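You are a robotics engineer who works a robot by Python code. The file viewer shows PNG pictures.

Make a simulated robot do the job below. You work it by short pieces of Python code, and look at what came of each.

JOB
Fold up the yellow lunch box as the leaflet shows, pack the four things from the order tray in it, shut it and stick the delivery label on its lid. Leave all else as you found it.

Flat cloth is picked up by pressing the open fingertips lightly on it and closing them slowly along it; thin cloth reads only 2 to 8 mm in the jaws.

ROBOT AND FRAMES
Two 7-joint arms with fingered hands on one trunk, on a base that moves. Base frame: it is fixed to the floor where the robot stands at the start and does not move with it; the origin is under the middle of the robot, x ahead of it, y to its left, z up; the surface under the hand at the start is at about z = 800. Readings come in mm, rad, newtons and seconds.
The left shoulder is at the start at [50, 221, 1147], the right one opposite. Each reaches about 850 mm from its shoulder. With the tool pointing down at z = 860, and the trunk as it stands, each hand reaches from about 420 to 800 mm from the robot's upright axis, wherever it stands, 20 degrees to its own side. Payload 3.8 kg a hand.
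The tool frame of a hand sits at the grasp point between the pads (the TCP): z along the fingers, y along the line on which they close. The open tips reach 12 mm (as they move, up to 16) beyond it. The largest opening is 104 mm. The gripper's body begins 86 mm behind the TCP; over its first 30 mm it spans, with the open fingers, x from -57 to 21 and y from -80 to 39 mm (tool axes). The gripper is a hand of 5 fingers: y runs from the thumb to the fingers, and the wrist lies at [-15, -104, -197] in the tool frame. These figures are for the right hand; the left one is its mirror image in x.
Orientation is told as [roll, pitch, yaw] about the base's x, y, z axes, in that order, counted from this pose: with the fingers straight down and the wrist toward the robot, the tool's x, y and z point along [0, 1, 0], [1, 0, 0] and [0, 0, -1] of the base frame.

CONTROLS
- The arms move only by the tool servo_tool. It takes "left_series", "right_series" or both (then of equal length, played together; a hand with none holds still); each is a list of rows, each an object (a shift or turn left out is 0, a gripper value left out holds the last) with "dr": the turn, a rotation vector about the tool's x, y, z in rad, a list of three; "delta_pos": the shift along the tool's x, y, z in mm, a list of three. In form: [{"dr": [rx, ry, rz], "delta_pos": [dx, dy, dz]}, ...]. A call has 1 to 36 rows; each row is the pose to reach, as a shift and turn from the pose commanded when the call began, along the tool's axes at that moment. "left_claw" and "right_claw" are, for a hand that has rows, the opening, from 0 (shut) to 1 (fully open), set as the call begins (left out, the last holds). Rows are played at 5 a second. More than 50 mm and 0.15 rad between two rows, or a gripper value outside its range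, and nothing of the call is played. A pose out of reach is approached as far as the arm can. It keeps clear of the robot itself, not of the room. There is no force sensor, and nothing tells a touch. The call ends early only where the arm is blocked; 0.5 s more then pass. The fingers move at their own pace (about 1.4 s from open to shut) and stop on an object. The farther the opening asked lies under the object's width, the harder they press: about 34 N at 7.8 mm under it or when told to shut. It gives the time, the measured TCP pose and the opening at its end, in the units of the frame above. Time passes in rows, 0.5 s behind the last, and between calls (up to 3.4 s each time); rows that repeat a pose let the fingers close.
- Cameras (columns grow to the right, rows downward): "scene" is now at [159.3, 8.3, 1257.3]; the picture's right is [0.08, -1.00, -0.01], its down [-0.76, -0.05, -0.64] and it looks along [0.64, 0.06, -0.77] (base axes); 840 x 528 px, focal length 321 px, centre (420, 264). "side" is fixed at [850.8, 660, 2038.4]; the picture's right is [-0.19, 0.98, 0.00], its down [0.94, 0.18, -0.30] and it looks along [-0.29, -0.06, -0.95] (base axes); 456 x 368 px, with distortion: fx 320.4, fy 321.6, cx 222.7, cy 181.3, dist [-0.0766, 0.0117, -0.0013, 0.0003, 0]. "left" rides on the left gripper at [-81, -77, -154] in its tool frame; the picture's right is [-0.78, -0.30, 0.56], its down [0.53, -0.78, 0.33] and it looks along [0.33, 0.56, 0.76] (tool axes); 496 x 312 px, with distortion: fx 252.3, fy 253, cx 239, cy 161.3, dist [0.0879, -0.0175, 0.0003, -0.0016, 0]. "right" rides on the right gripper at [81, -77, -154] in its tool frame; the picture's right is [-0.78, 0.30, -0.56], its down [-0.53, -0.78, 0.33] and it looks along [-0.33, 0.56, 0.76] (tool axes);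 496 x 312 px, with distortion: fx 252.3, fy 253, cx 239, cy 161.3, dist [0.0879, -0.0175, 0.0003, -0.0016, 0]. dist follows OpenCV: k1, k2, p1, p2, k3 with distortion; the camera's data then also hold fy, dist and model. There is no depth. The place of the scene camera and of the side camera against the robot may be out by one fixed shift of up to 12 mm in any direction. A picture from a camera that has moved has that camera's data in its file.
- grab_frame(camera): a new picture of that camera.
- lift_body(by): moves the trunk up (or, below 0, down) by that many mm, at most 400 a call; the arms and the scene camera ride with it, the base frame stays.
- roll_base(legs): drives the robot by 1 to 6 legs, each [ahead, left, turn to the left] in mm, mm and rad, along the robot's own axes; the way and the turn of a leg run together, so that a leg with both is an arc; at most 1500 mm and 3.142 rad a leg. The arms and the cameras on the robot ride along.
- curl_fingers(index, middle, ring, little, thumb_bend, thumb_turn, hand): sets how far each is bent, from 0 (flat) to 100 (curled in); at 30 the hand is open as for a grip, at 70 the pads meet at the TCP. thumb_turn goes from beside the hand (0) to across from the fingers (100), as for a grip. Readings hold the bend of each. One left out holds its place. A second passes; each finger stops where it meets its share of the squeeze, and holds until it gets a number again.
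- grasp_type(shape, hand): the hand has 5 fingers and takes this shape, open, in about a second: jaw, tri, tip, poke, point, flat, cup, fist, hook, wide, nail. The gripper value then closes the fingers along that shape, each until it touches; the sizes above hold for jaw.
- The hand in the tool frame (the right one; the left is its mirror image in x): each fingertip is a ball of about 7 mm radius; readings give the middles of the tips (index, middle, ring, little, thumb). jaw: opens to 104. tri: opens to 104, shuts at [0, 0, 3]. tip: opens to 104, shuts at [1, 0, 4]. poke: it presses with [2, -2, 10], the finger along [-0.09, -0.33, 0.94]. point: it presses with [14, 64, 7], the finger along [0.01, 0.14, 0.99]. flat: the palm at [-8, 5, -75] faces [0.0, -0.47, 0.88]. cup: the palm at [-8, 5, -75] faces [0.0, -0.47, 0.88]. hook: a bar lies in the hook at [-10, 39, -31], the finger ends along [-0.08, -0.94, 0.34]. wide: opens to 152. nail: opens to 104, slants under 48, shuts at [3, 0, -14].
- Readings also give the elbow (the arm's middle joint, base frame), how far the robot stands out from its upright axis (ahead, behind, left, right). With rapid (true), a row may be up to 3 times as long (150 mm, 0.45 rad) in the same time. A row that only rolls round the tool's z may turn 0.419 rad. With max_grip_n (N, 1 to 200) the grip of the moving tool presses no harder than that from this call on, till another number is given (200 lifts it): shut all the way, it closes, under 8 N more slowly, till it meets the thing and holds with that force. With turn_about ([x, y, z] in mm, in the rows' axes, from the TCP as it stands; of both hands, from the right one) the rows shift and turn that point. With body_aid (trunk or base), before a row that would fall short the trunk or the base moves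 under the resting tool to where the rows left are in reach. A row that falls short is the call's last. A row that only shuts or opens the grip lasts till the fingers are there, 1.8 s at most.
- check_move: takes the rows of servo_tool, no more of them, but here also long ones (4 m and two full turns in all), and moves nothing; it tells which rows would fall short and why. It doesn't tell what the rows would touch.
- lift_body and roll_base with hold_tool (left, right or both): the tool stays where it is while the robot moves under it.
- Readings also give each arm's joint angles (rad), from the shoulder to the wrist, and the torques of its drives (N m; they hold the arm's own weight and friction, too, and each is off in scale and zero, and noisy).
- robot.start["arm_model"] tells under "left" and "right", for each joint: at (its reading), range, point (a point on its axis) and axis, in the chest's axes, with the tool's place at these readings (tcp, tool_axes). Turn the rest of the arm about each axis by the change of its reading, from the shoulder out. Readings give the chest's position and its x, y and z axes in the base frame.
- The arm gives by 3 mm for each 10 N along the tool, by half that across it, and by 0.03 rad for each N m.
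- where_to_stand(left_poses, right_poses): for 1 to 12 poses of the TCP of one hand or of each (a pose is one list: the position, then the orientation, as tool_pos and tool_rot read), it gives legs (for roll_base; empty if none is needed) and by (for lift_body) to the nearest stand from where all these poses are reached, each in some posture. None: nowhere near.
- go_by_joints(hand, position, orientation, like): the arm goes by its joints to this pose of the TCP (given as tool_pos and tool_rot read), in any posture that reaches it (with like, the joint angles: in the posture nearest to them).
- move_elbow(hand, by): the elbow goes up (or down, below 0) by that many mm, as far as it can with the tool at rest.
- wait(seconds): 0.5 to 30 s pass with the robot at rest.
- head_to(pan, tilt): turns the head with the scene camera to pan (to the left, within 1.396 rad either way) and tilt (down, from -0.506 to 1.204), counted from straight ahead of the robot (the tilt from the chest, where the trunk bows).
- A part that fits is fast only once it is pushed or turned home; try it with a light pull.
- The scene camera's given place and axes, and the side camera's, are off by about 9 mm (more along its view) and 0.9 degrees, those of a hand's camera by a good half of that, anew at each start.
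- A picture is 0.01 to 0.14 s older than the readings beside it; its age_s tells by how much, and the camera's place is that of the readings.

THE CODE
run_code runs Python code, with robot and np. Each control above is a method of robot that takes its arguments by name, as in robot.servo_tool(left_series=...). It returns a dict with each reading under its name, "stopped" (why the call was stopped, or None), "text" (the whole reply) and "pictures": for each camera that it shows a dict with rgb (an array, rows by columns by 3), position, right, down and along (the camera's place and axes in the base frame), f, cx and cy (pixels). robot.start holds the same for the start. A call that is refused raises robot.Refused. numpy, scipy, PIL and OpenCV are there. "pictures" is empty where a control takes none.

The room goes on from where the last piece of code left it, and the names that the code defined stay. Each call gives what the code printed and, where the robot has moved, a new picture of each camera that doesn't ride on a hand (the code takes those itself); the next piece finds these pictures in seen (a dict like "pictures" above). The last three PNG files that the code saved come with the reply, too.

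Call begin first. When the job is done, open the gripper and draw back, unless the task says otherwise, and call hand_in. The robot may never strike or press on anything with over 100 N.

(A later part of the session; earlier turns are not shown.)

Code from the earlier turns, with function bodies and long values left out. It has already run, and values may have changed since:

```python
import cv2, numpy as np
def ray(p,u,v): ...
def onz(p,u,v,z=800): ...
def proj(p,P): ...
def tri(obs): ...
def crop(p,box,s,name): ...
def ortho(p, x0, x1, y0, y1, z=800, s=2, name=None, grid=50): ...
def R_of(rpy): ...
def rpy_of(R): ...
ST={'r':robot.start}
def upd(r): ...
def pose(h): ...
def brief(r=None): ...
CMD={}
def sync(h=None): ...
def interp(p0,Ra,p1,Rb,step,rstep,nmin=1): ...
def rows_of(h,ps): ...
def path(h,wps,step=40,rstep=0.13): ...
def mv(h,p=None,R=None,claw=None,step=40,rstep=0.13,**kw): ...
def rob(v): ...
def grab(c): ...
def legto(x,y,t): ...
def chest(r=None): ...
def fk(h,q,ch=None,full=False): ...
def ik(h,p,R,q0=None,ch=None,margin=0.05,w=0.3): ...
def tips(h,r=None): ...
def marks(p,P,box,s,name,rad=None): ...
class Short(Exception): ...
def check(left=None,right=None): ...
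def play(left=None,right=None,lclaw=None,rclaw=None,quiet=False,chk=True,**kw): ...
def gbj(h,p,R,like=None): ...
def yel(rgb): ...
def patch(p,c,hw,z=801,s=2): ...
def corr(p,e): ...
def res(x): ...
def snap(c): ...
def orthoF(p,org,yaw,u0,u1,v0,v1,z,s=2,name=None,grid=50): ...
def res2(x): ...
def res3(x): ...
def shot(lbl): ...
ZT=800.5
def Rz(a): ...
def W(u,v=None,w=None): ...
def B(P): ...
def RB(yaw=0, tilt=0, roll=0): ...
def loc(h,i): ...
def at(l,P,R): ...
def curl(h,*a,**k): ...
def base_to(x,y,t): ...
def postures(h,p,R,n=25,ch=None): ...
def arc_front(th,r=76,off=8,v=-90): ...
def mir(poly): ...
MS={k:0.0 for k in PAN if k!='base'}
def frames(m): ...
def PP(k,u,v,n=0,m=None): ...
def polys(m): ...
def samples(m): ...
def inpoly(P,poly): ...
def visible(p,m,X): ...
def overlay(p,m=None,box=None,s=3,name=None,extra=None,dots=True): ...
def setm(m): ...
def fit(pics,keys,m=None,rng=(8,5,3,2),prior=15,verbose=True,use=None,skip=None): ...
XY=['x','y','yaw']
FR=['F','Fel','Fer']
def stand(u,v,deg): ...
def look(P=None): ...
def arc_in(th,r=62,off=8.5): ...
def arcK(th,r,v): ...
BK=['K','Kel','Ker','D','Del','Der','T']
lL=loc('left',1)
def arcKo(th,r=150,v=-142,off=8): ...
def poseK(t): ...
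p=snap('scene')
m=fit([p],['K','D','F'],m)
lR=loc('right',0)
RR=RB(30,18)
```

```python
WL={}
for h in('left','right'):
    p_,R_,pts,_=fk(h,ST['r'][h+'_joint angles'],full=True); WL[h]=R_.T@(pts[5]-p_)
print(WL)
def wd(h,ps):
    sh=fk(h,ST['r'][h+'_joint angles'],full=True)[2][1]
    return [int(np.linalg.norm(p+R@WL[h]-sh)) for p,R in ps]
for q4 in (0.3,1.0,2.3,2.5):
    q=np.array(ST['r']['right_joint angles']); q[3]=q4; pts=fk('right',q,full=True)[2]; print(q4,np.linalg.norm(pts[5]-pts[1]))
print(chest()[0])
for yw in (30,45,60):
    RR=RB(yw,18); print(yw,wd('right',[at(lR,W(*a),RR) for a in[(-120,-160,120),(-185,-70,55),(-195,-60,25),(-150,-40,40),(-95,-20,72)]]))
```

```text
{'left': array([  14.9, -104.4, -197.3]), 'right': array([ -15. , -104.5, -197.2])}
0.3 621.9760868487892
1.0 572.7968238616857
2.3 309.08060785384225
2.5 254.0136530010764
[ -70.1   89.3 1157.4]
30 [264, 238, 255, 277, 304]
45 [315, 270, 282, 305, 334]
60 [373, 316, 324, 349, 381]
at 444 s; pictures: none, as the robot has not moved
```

```python
RR=RB(48,20)
play(right=path('right',[at(lR,W(-120,-330,170),RB(42,12)),at(lR,W(-130,-160,120),RB(48,15)),at(lR,W(-190,-70,55),RR),at(lR,W(-195,-60,25),RR),at(lR,W(-185,-50,14),RR)]))
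mv('left',W(12,0,16),step=15,quiet=True); mv('left',W(12,0,7),step=6); print(B(tips('left'))[:,2],ST['r']['left_joint torques'],ST['r']['left_elbow'])
def poseF(t): return at(lR,arc_front(t,r=72,v=np.interp(t,[20,80],[-45,-20])),RB(np.interp(t,[20,90],[48,35]),np.interp(t,[20,90,130],[20,10,0])))
play(right=path('right',[poseF(t) for t in list(range(17,130,6))+[130]],step=12))
p=snap('scene'); m=fit([p],XY,dict(MS,F=128),skip=BK+FR); m=fit([p],['K','F'],m); overlay(p,m,name='a.png')
play(right=path('right',[poseF(t) for t in range(124,70,-6)],step=15))
p=snap('scene'); m=fit([p],XY,dict(m,F=88),skip=BK+FR); m=fit([p],['K','F'],m,rng=(15,8,4,2)); setm(m); overlay(p,m,name='b.png');
```

```text
right [290.4   3.2 781. ] [0.003, -0.353, 0.901] err [ 1.6 -0.   0.6] 0.005 gap 34.6 q [-0.34, 0.6, -0.13, 2.31, 0.9, -0.76, -0.52]
left [519.4 126.8 812.2] [0.008, -0.012, -1.415] err [-0.9 -1.1  4.7] 0.015 gap 96.4 q [1.39, 0.27, -1.42, 0.89, 1.86, -1.04, -1.06]
[ 9.4  8.5 12.6 32.1 10.1] [10.98, -1.1, 2.02, 1.02, -0.31, 0.3, -0.06] [226.7, 377.8, 1064.1]
right [407.5  46.7 856.2] [-0.002, -0.008, 0.676] err [-0.6 -1.4  1.8] 0.008 gap 33.3 q [0.44, 0.28, -0.38, 2.04, 0.46, -1.53, -0.03]
{'x': 516.4, 'y': 129.4, 'yaw': 1.0} med 0.23
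{'K': 93.9, 'F': 123.6} med 0.26
right [347.   40.4 846.9] [-0.001, -0.21, 0.725] err [-1.1 -1.4  1.2] 0.002 gap 34.5 q [0.07, 0.38, -0.3, 2.33, 0.48, -1.25, -0.09]
{'x': 517.4, 'y': 129.2, 'yaw': 1.1} med 0.14
{'K': 94.1, 'F': 85.8} med 0.25
at 462 s; pictures: scene, side, a.png, b.png
```

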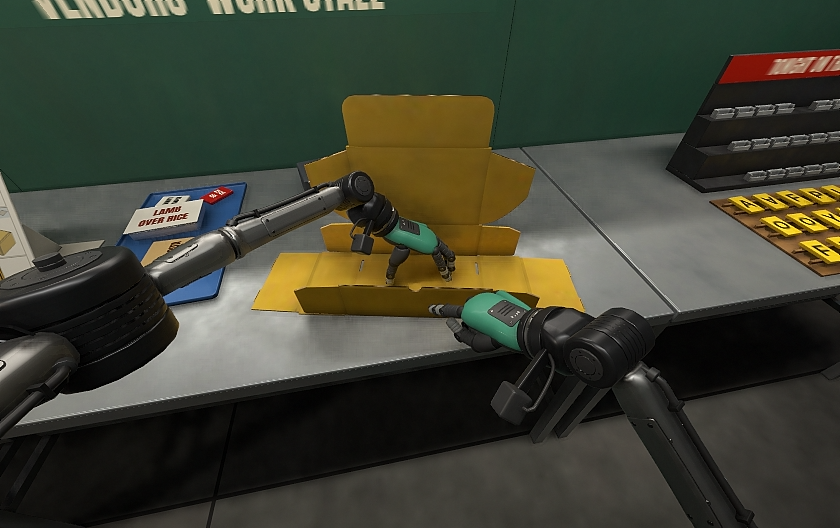

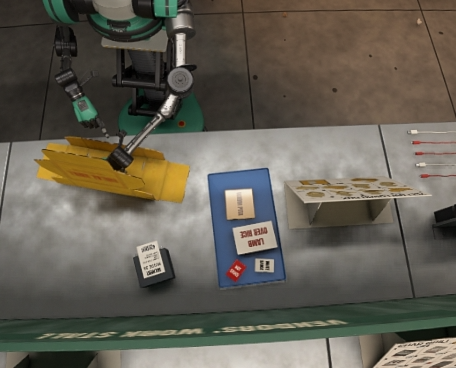

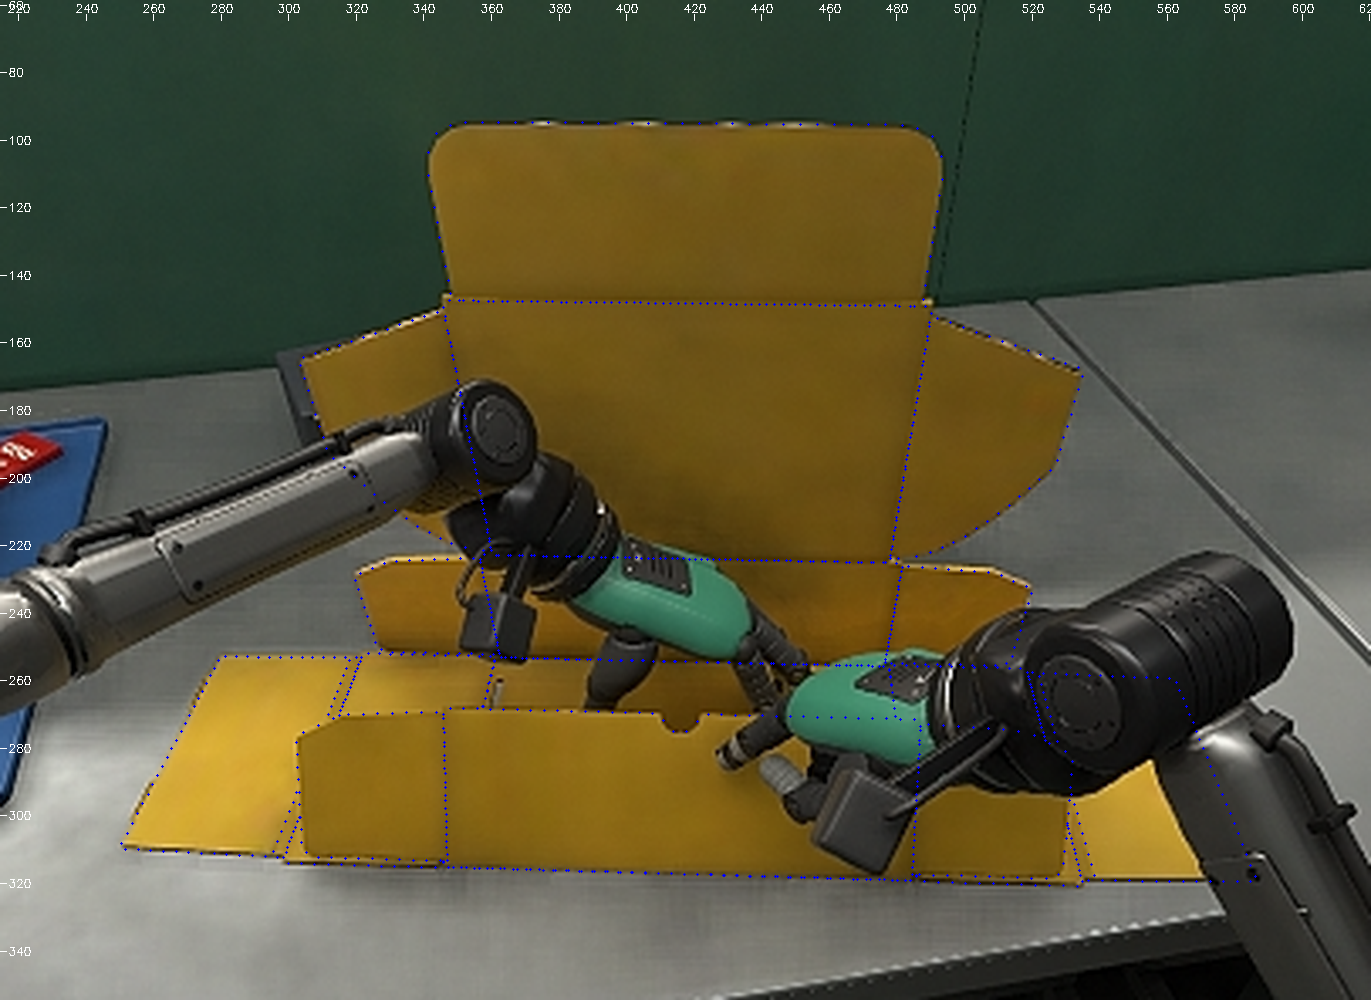

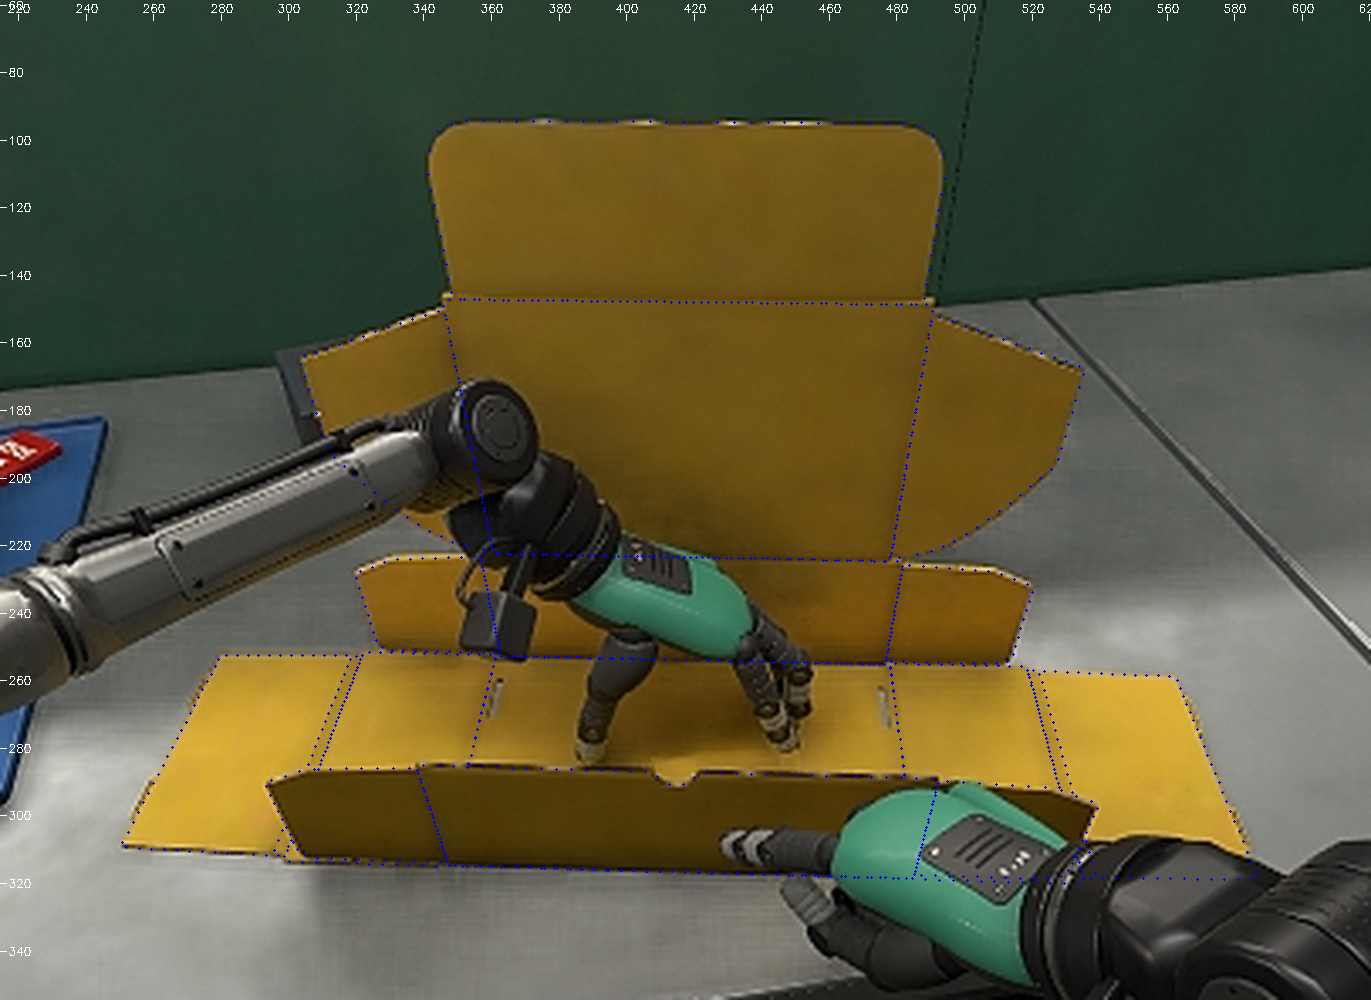

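```python
play(right=path('right',[poseF(t) for t in list(range(82,130,6))+[132]],step=12))
p=snap('scene'); m=fit([p],XY,dict(MS,F=130),skip=BK+FR); m=fit([p],['K','F'],m)
play(right=path('right',[poseF(t) for t in range(124,70,-6)],step=15))
p=snap('scene'); m=fit([p],XY,dict(m,F=90),skip=BK+FR); m=fit([p],['K','F'],m,rng=(8,4,2)); setm(m); overlay(p,m,name='b.png');
```

```text
right [415.3  53.9 854.5] [-0.004, -0.005, 0.632] err [-0.3 -1.3  1.5] 0.007 gap 33.5 q [0.45, 0.23, -0.39, 2.01, 0.4, -1.53, -0.0]
{'x': 516.7, 'y': 129.5, 'yaw': 1.0} med 0.07
{'K': 94.0, 'F': 129.9} med 0.21
right [354.9  50.4 846.5] [-0.003, -0.207, 0.67] err [ 1.7 -1.3  0.8] 0.007 gap 34.8 q [0.1, 0.35, -0.35, 2.31, 0.39, -1.26, -0.02]
{'x': 517.2, 'y': 129.0, 'yaw': 1.1} med 0.15
{'K': 94.1, 'F': 92.7} med 0.25
at 471 s; pictures: scene, side, b.png
```

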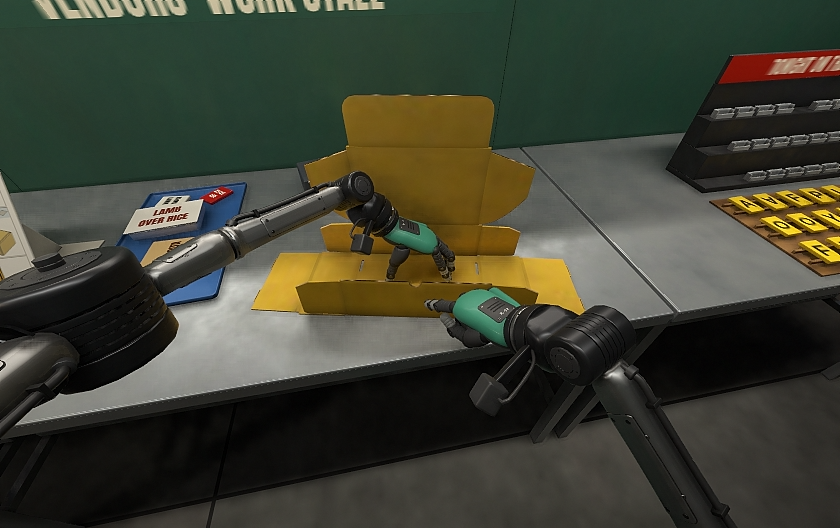

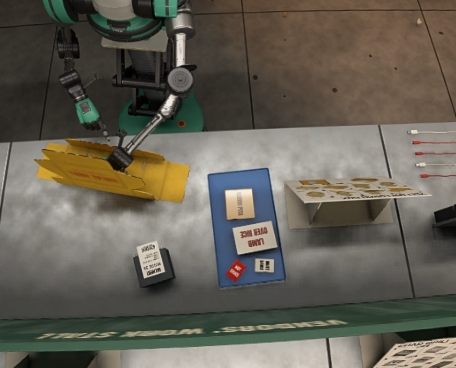

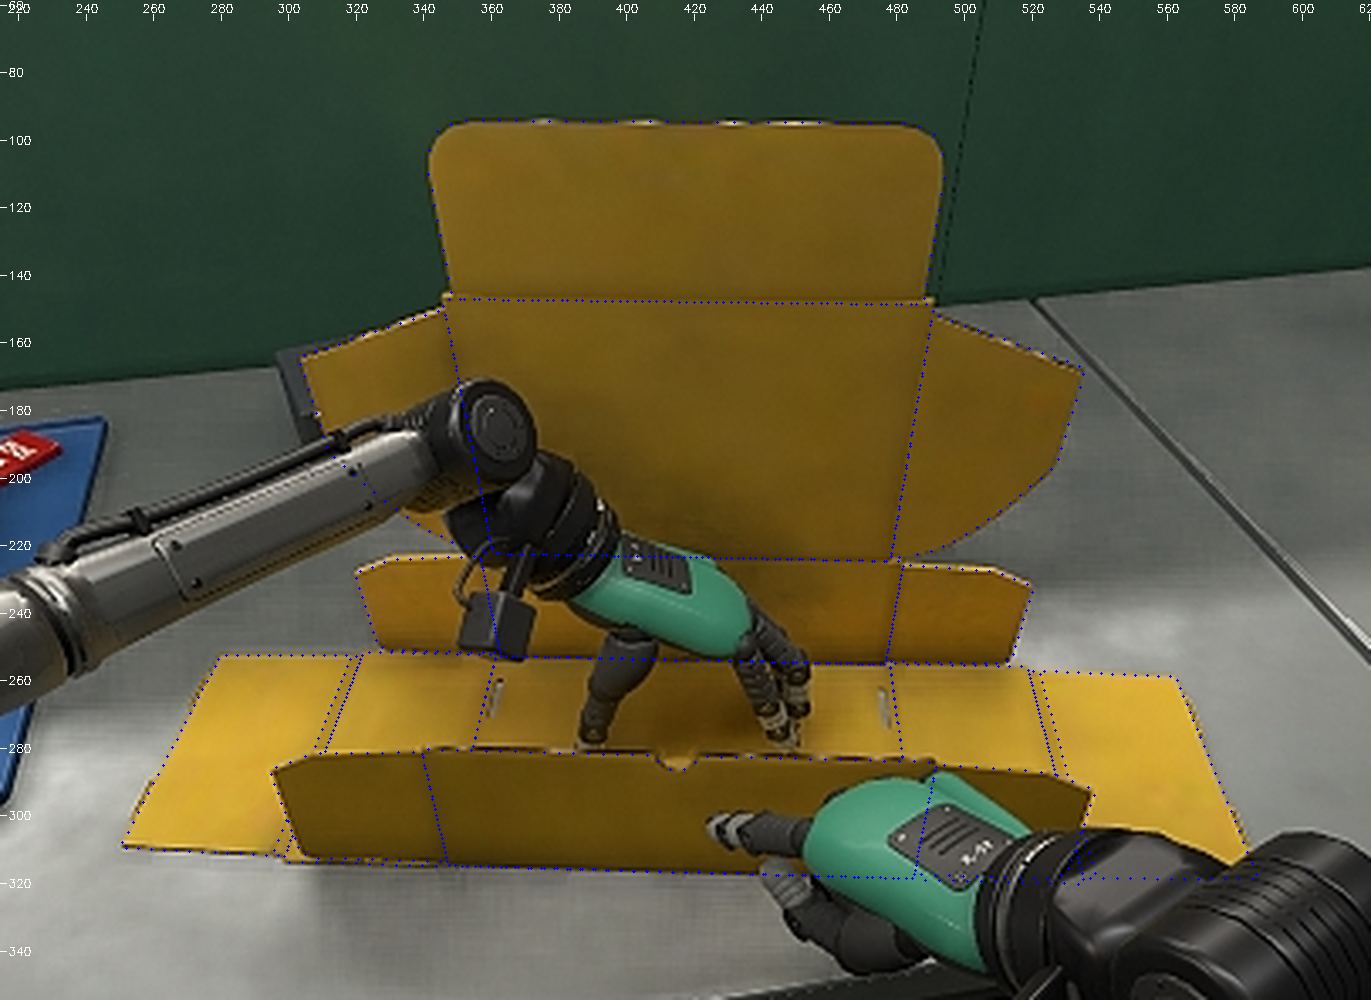

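```python
mv('left',CMD['left'][0]+[0,0,25],step=10,quiet=True)
play(left=path('left',[W(-5,30,130)]),right=path('right',[at(lR,W(-130,-150,130),RB(55,15)),at(lR,W(-110,-300,120),RB(75,18))]))
x,y,t=ST['r']['robot x, y, heading']; P=W(-478,0,0)
upd(robot.roll_base(legs=[[float(P[0]-x),float(P[1]-y-(P[0]-x)*t),0.0]],hold_tool='both')); sync(); brief(); look(W(0,0,60))
p=snap('scene'); m=fit([p],XY,skip=BK+FR); m=fit([p],['K','F'],m); setm(m)
mv('left',W(0,25,16),RB(-88),step=20,quiet=True); mv('left',W(0,25,7),step=6); print(B(tips('left'))[:,2],ST['r']['left_joint torques'],ST['r']['left_elbow'])
def earP(sg,fb,phi,r=62,w=45,off=8):
    # sg:+1 left/-1 right ; fb:+1 back/-1 front
    a=np.radians(phi); lean=w*np.tan(np.radians(MS['K' if fb>0 else 'F']-90))
    return W(fb*(85-lean-r*np.sin(a)+off*np.cos(a)),sg*(126+r*np.cos(a)+off*np.sin(a)),w)
play(right=path('right',[at(lR,W(0,-260,90),RB(85,20)),at(lR,W(105,-245,50),RB(90,20)),at(lR,earP(-1,1,-10),RB(90,20))]))
p=snap('scene'); overlay(p,m,name='a.png',extra=tips('right'));
```

```text
left [511.1 160.  930.2] [0.003, 0.003, -1.415] err [-0.5  1.1 -0.3] 0.005 gap 95.2 q [1.56, 0.43, -1.38, 1.12, 1.88, -1.19, -0.9]
right [ 405.7 -245.6  889.1] [-0.001, -0.321, 1.328] err [2.9 0.3 0.2] 0.007 gap 34.8 q [0.33, 0.81, 0.23, 1.51, 1.71, -1.67, -1.26]
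t 480.0 stopped None base [40.6, 118.7, 0.071]
  left [510.8, 160.8, 931.7] [0.003, 0.003, -1.415] gap 95.2 jaw elbow [303.3, 521.1, 1118.5]
  right [403.2, -247.1, 888.5] [-0.001, -0.32, 1.326] gap 34.8 fingers elbow [81.4, -305.9, 943.7]
{'x': 515.9, 'y': 128.9, 'yaw': 1.0} med 0.04
{'K': 94.0, 'F': 94.6} med 0.32
left [515.  153.6 813.7] [0.001, -0.02, -1.522] err [-0.5 -0.3  6.2] 0.020 gap 94.3 q [1.35, 0.59, -1.5, 1.57, 1.74, -0.92, -0.8]
[11.4 11.8 14.4 33.8 10.9] [8.2, -0.44, 2.27, 1.24, -0.36, 0.0, -0.07] [305.2, 501.3, 1064.1]
Traceback (most recent call last):
  File "code56", line 12, in <module>
    play(right=path('right',[at(lR,W(0,-260,90),RB(85,20)),at(lR,W(105,-245,50),RB(90,20)),at(lR,earP(-1,1,-10),RB(90,20))]))
    ~~~~^^^^^^^^^^^^^^^^^^^^^^^^^^^^^^^^^^^^^^^^^^^^^^^^^^^^^^^^^^^^^^^^^^^^^^^^^^^^^^^^^^^^^^^^^^^^^^^^^^^^^^^^^^^^^^^^^^^^^
  File "code14", line 16, in play
    if not ok: raise Short('CHECK: '+t)
               ^^^^^^^^^^^^^^^^^^^^^^^^
Short: CHECK: right hand would fall short: row 7 (row 7: the arm is stretched; short by 10.0 mm and 0.0 rad; another posture of the arm reaches the last pose; with body_aid the robot looks for a place from which the rows are in reach)
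at 485 s; pictures: scene, side
```

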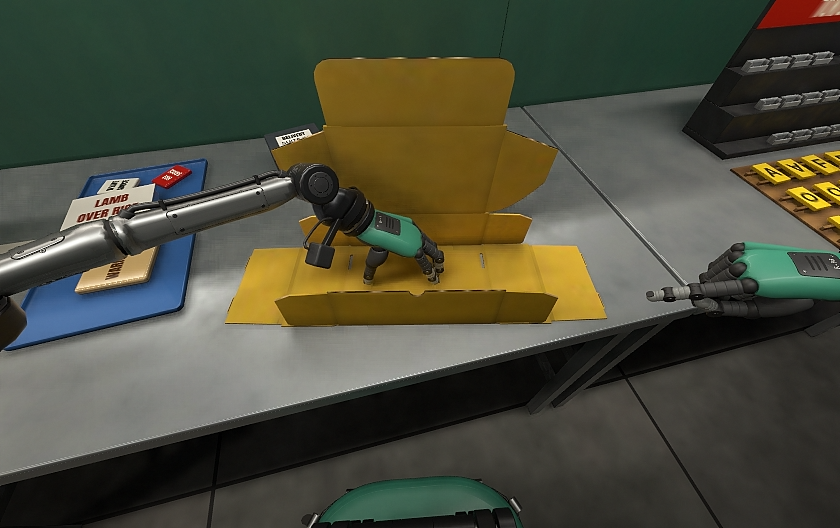

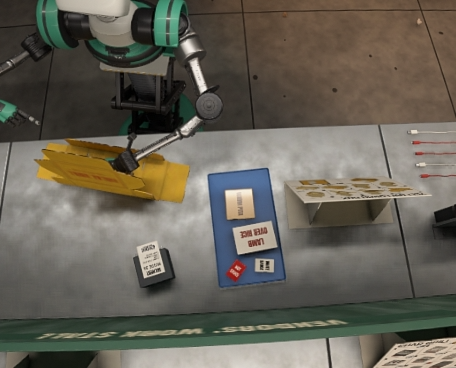

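```python
mv('left',W(0,25,30),step=10,quiet=True)
upd(robot.lift_body(by=-70,hold_tool='both')); sync(); look(W(0,0,60)); brief()
p=snap('scene'); m=fit([p],XY,skip=BK+FR); m=fit([p],['K','F'],m); setm(m)
mv('left',W(0,25,16),RB(-88),step=20,quiet=True); mv('left',W(0,25,7),step=6); print(B(tips('left'))[:,2],ST['r']['left_joint torques'],ST['r']['left_elbow'])
play(right=path('right',[at(lR,W(0,-260,90),RB(85,20)),at(lR,W(105,-235,50),RB(88,20)),at(lR,earP(-1,1,-10),RB(90,20))])); print(ST['r']['right_elbow'])
p=snap('scene'); overlay(p,m,name='a.png',extra=tips('right'));
```

```text
t 489.4 stopped None base [40.5, 118.6, 0.071]
  left [514.9, 151.9, 829.5] [0.0, -0.002, -1.522] gap 102.9 jaw elbow [327.2, 519.7, 1021.9]
  right [403.0, -246.6, 888.8] [-0.001, -0.32, 1.326] gap 34.8 fingers elbow [105.7, -319.7, 886.7]
{'x': 516.0, 'y': 129.0, 'yaw': 1.0} med 0.04
{'K': 93.8, 'F': 93.6} med 0.29
left [513.6 153.9 812.6] [0.005, -0.021, -1.518] err [-1.9 -0.1  5.1] 0.022 gap 102.7 q [1.53, 0.68, -1.44, 1.77, 1.72, -1.0, -0.62]
[10.4 10.3 13.5 32.9  8.8] [7.38, -0.03, 1.8, 0.68, -0.52, -0.39, -0.09] [323.5, 522.4, 1015.9]
right [ 626.4 -125.7  811.3] [-0.002, -0.347, 1.589] err [-2.8  1.1 -0.1] 0.003 gap 34.8 q [0.98, 0.7, -0.32, 1.08, 1.74, -1.7, -1.45]
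[320.8, -259.4, 926.3]
at 493 s; pictures: scene, side, a.png
```

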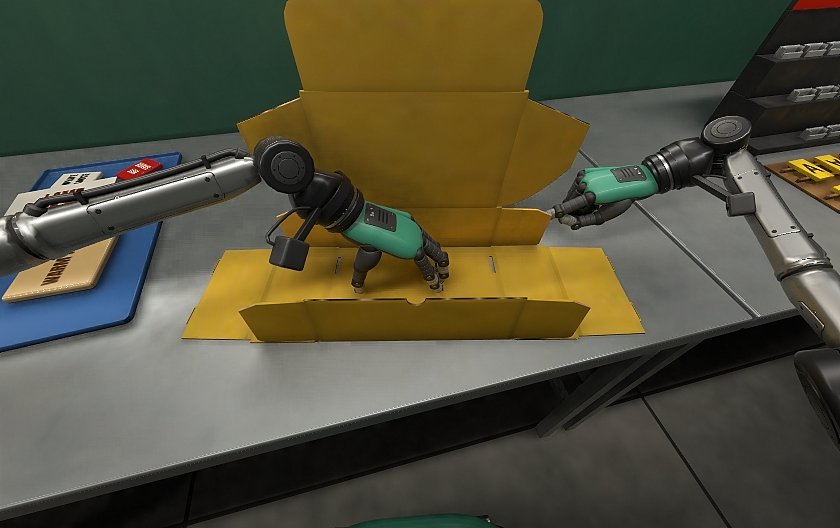

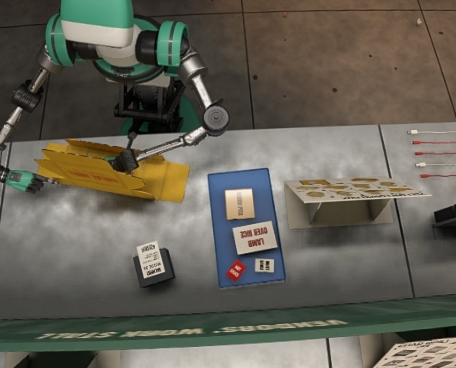

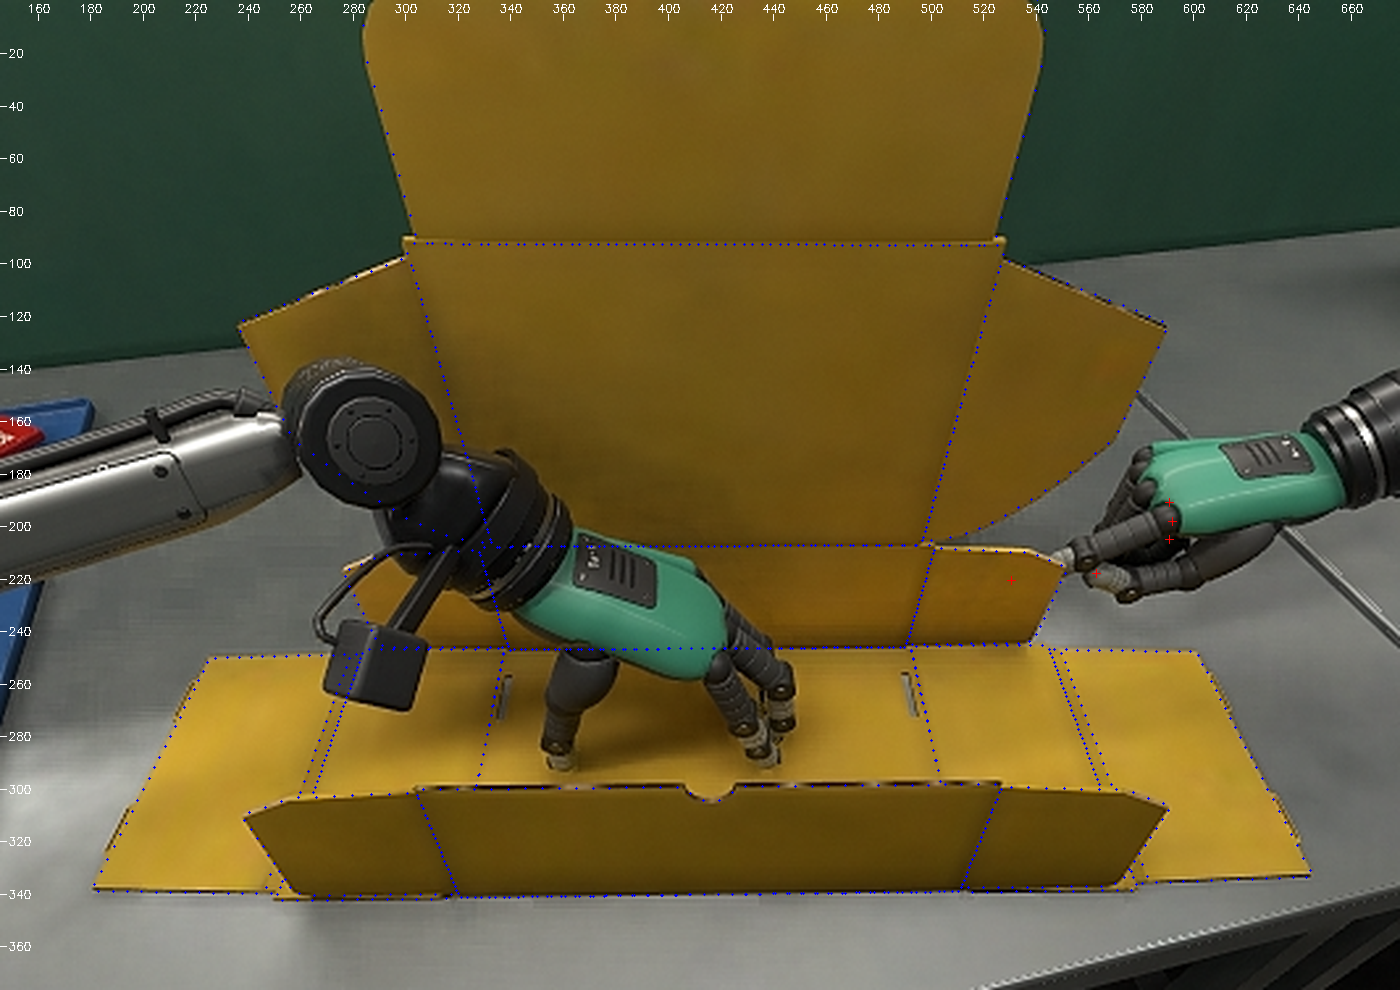

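```python
def poseE(h,fb,phi):
    sg=1 if h=='left' else -1; l=loc(h,0) if h not in LT else LT[h]
    yw=np.interp(phi,[0,60,125],[90,88,72] if fb>0 else [62,72,85])
    return at(l,earP(sg,fb,phi),RB(-sg*yw,20))
LT={'right':lR}
play(right=path('right',[poseE('right',1,t) for t in range(-5,66,7)],step=10))
p=snap('scene'); m=fit([p],XY,skip=BK+FR); m=fit([p],['K','Ker'],dict(m,Ker=62)); overlay(p,m,name='a.png',extra=tips('right')); print(ST['r']['right_joint torques'])
```

```text
right [ 554.9 -106.4  815. ] [0.005, -0.36, 1.509] err [ 1.7 -4.1  3.6] 0.024 gap 34.2 q [0.59, 0.87, -0.15, 1.57, 1.86, -1.51, -1.24]
{'x': 505.2, 'y': 137.3, 'yaw': -4.7} med 0.34
{'K': 100.2, 'Ker': 18.1} med 0.42
[7.43, 4.97, 2.06, 6.88, 2.27, -1.71, -0.18]
at 498 s; pictures: scene, side, a.png
```

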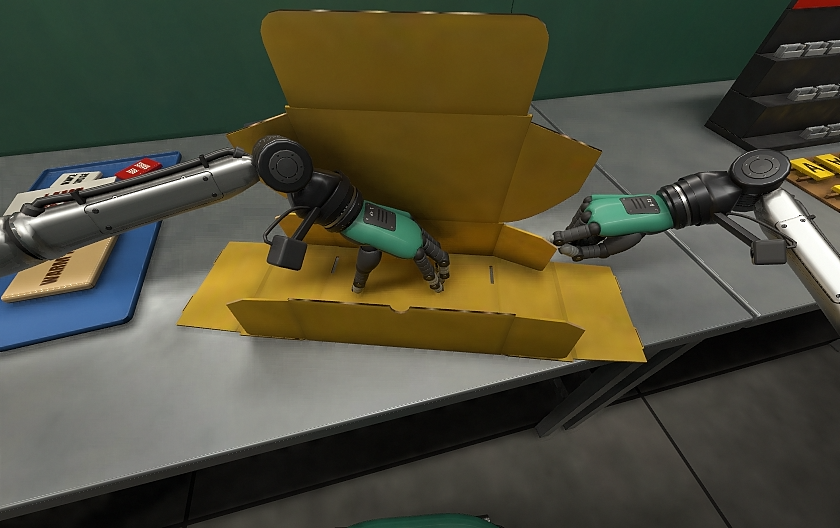

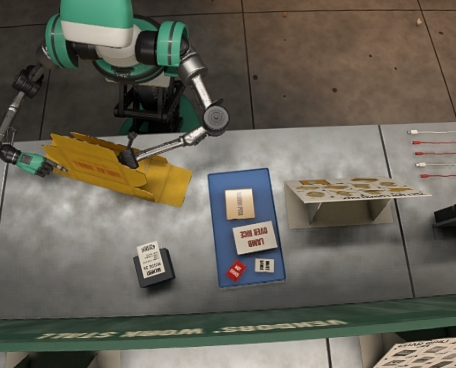

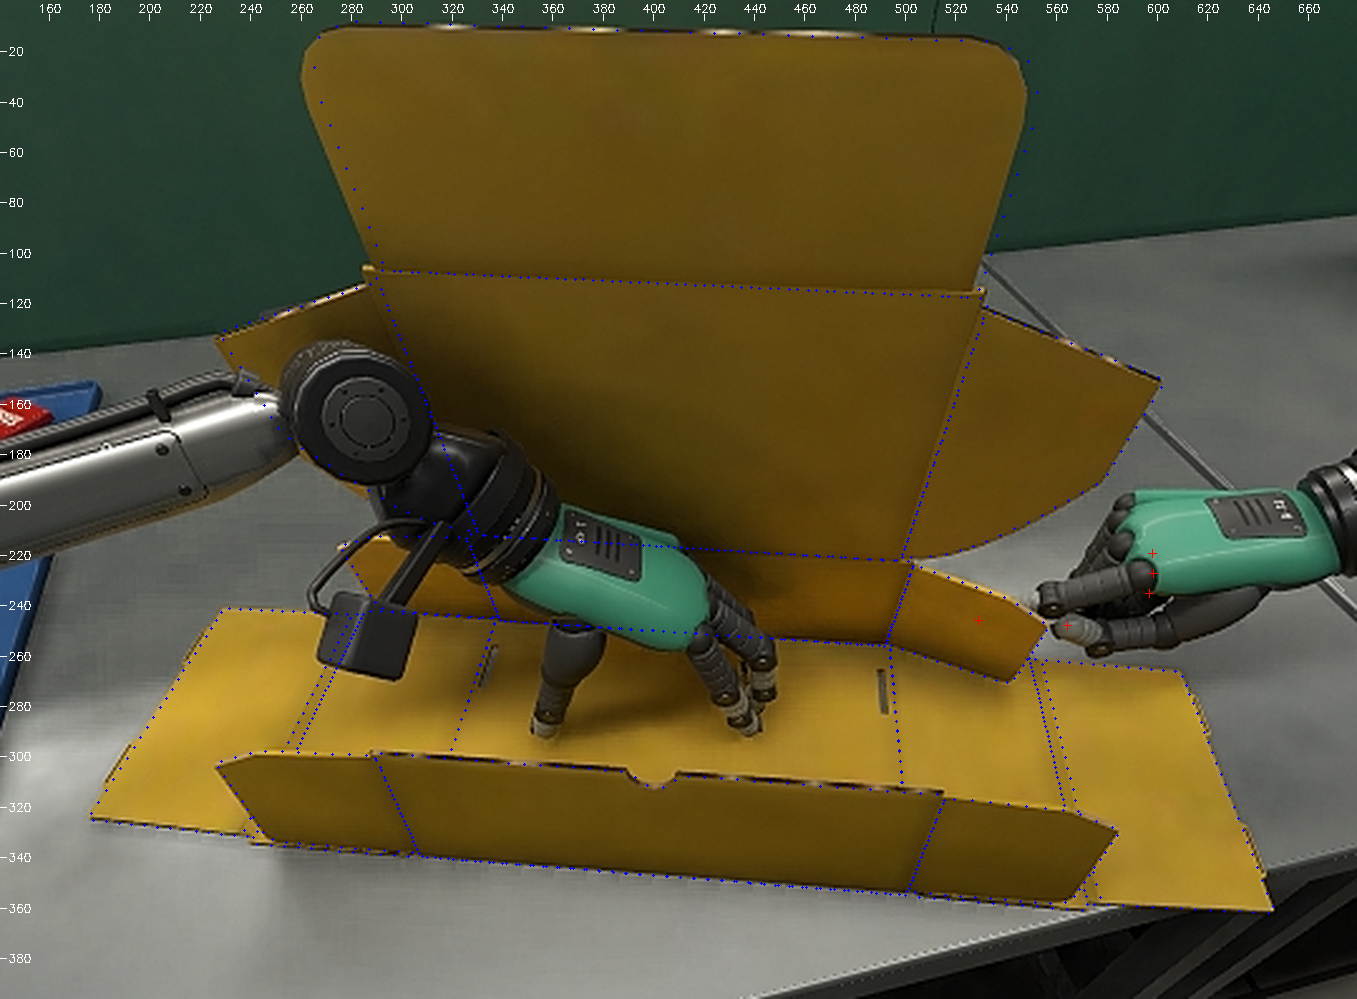

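```python
play(right=path('right',[poseE('right',1,t) for t in (55,45,35,20,5)]+[at(lR,W(100,-240,50),RB(88,20))],step=12))
mv('left',CMD['left'][0]+[0,0,15],step=10,quiet=True)
p=snap('scene'); m=fit([p],XY,dict(m,K=95,Ker=8),skip=BK+FR); m=fit([p],['K','F','Ker'],m); setm(m)
mv('left',W(5,20,22),RB(-88),step=10,quiet=True)
mv('left',W(5,20,15),step=10,quiet=True)
p=snap('scene'); m=fit([p],['K','F','Ker'],m); overlay(p,m,name='a.png',extra=tips('right'));
```

```text
right [ 626.2 -182.2  817.2] [-0.003, -0.347, 1.556] err [-0.8 -0.8  0.8] 0.004 gap 34.8 q [1.03, 0.76, -0.3, 0.96, 1.76, -1.77, -1.52]
{'x': 504.9, 'y': 137.2, 'yaw': -4.8} med 0.37
{'K': 94.6, 'F': 94.4, 'Ker': 6.6} med 0.4
{'K': 94.5, 'F': 94.4, 'Ker': 6.3} med 0.4
at 505 s; pictures: scene, side, a.png
```

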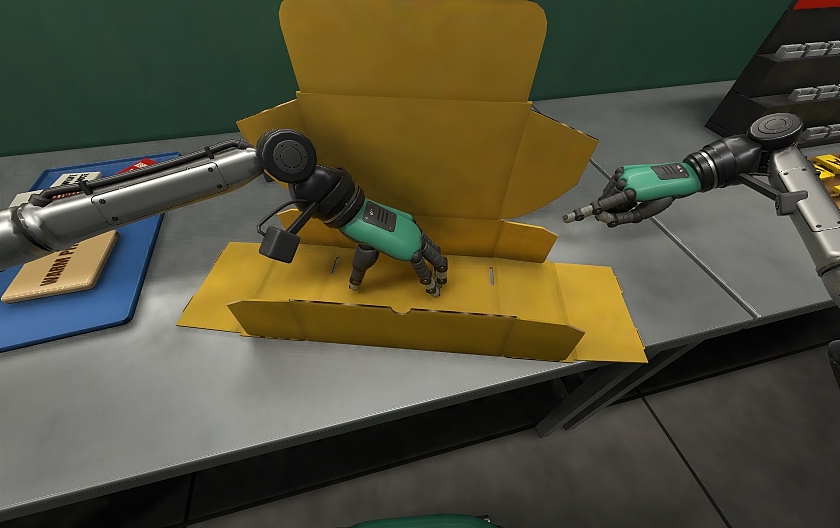

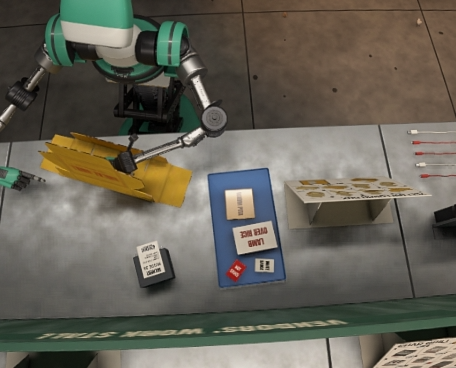

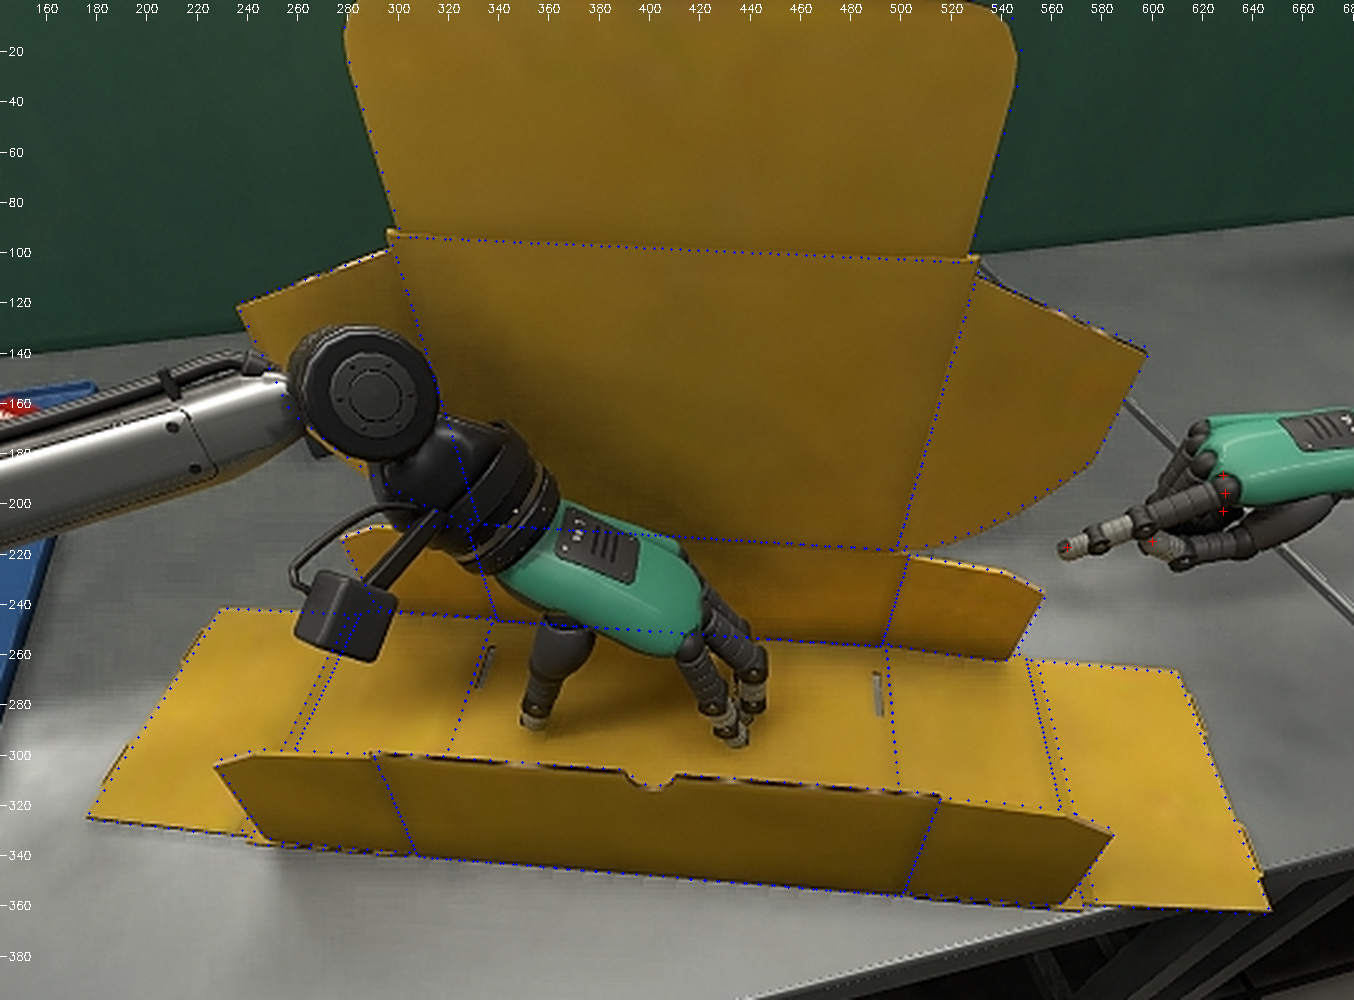

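```python
for u in (20,32):
    mv('left',W(u,20,15),step=5,quiet=True)
    p=snap('scene'); m=fit([p],XY,skip=BK+FR); m=fit([p],['K','D'],m,use=BK); setm(m)
mv('left',[*CMD['left'][0][:2],ZT+6],step=5); print(B(tips('left')),ST['r']['left_joint torques'])
p=snap('scene'); m=fit([p],XY,skip=BK+FR); m=fit([p],['K','D'],m,use=BK); setm(m); overlay(p,m,name='a.png');
```

```text
{'x': 504.9, 'y': 137.5, 'yaw': -4.7} med 0.26
{'K': 94.5, 'D': -1.7} med 0.31
{'x': 505.0, 'y': 137.8, 'yaw': -4.7} med 0.27
{'K': 88.9, 'D': -1.8} med 0.41
left [538.1 154.3 811.6] [0.004, -0.024, -1.615] err [-0.4 -0.5  5.1] 0.025 gap 96.4 q [1.53, 0.61, -1.41, 1.62, 1.81, -1.08, -0.81]
[[ 28.1 -37.5   9.5]
 [ 45.3 -39.2   9.7]
 [ 60.7 -38.9  12.6]
 [ 76.7 -36.6  32.1]
 [ 29.1  78.6   7.4]] [7.4, -0.68, 1.05, -0.52, -1.19, -0.12, -0.1]
{'x': 505.0, 'y': 137.5, 'yaw': -4.7} med 0.33
{'K': 88.5, 'D': -2.0} med 0.4
at 513 s; pictures: scene, side, a.png
```

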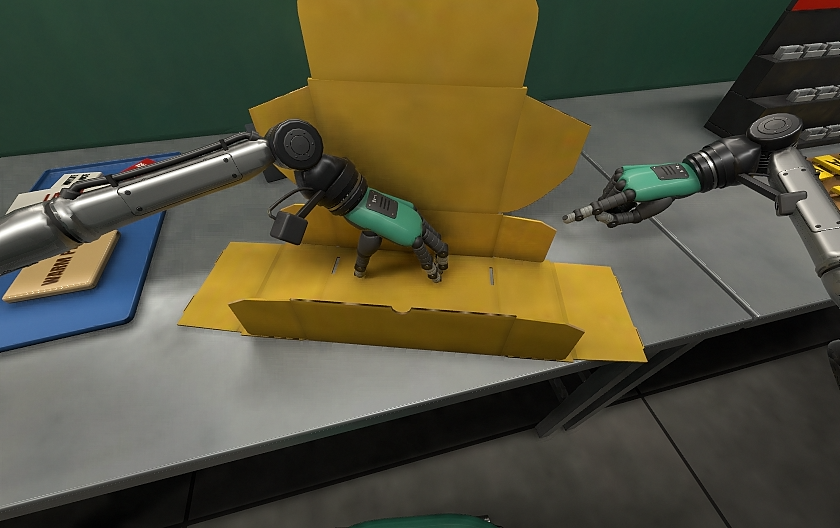

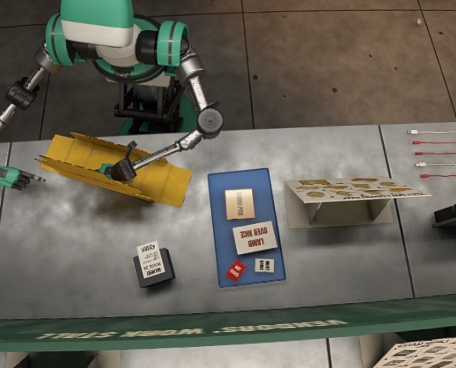

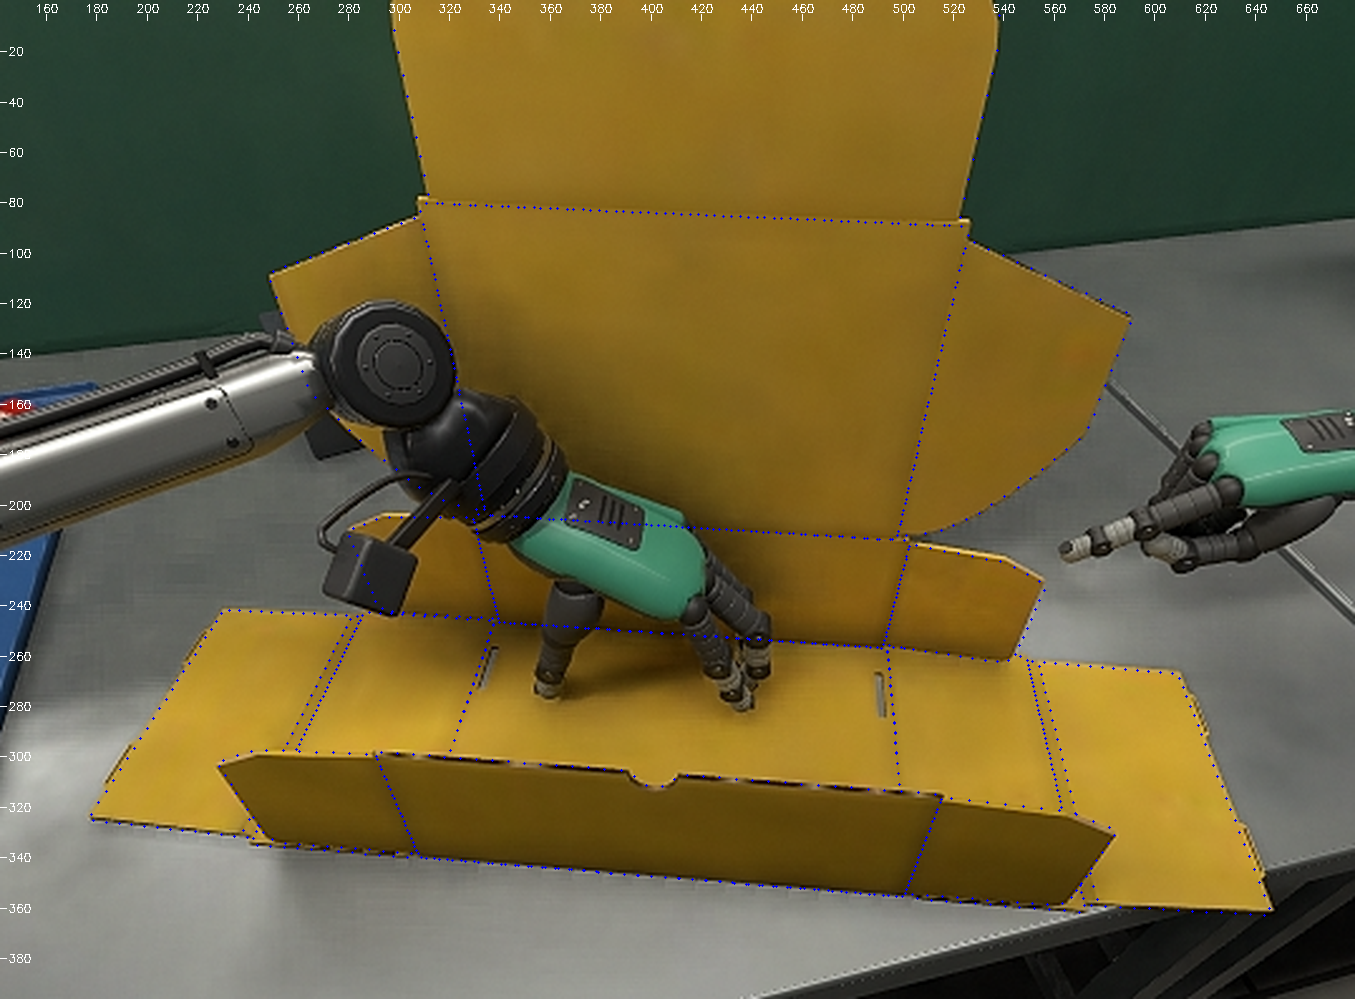

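```python
def earP(sg,fb,phi,r=66,w=38,off=8):
    a=np.radians(phi); lean=w*np.tan(np.radians(MS['K' if fb>0 else 'F']-90))
    return W(fb*(85-lean-r*np.sin(a)+off*np.cos(a)),sg*(126+r*np.cos(a)+off*np.sin(a)),w)
play(right=path('right',[poseE('right',1,-8)],step=15)); print(ST['r']['right_joint torques'])
play(right=path('right',[poseE('right',1,t) for t in range(-3,46,6)],step=10))
p=snap('scene'); m=fit([p],XY,skip=BK+FR); m=fit([p],['K','Ker'],dict(m,Ker=42)); overlay(p,m,name='a.png',extra=tips('right')); print(ST['r']['right_joint torques'])
```

```text
right [ 595.2 -133.3  808.9] [-0.004, -0.344, 1.485] err [ 1.2 -0.2  4.5] 0.008 gap 34.8 q [0.75, 0.83, -0.23, 1.35, 1.82, -1.56, -1.33]
[12.21, 6.95, 5.71, 4.07, 1.39, 0.02, 0.0]
right [ 534.8 -116.1  806.4] [-0.004, -0.349, 1.46] err [-0.4  0.3  2. ] 0.005 gap 34.8 q [0.42, 0.92, -0.06, 1.68, 1.88, -1.44, -1.23]
{'x': 505.0, 'y': 138.1, 'yaw': -4.8} med 0.23
{'K': 89.2, 'Ker': 45.3} med 0.38
[8.86, 8.92, 5.84, 4.39, 1.35, 0.04, 0.04]
at 519 s; pictures: scene, side, a.png
```

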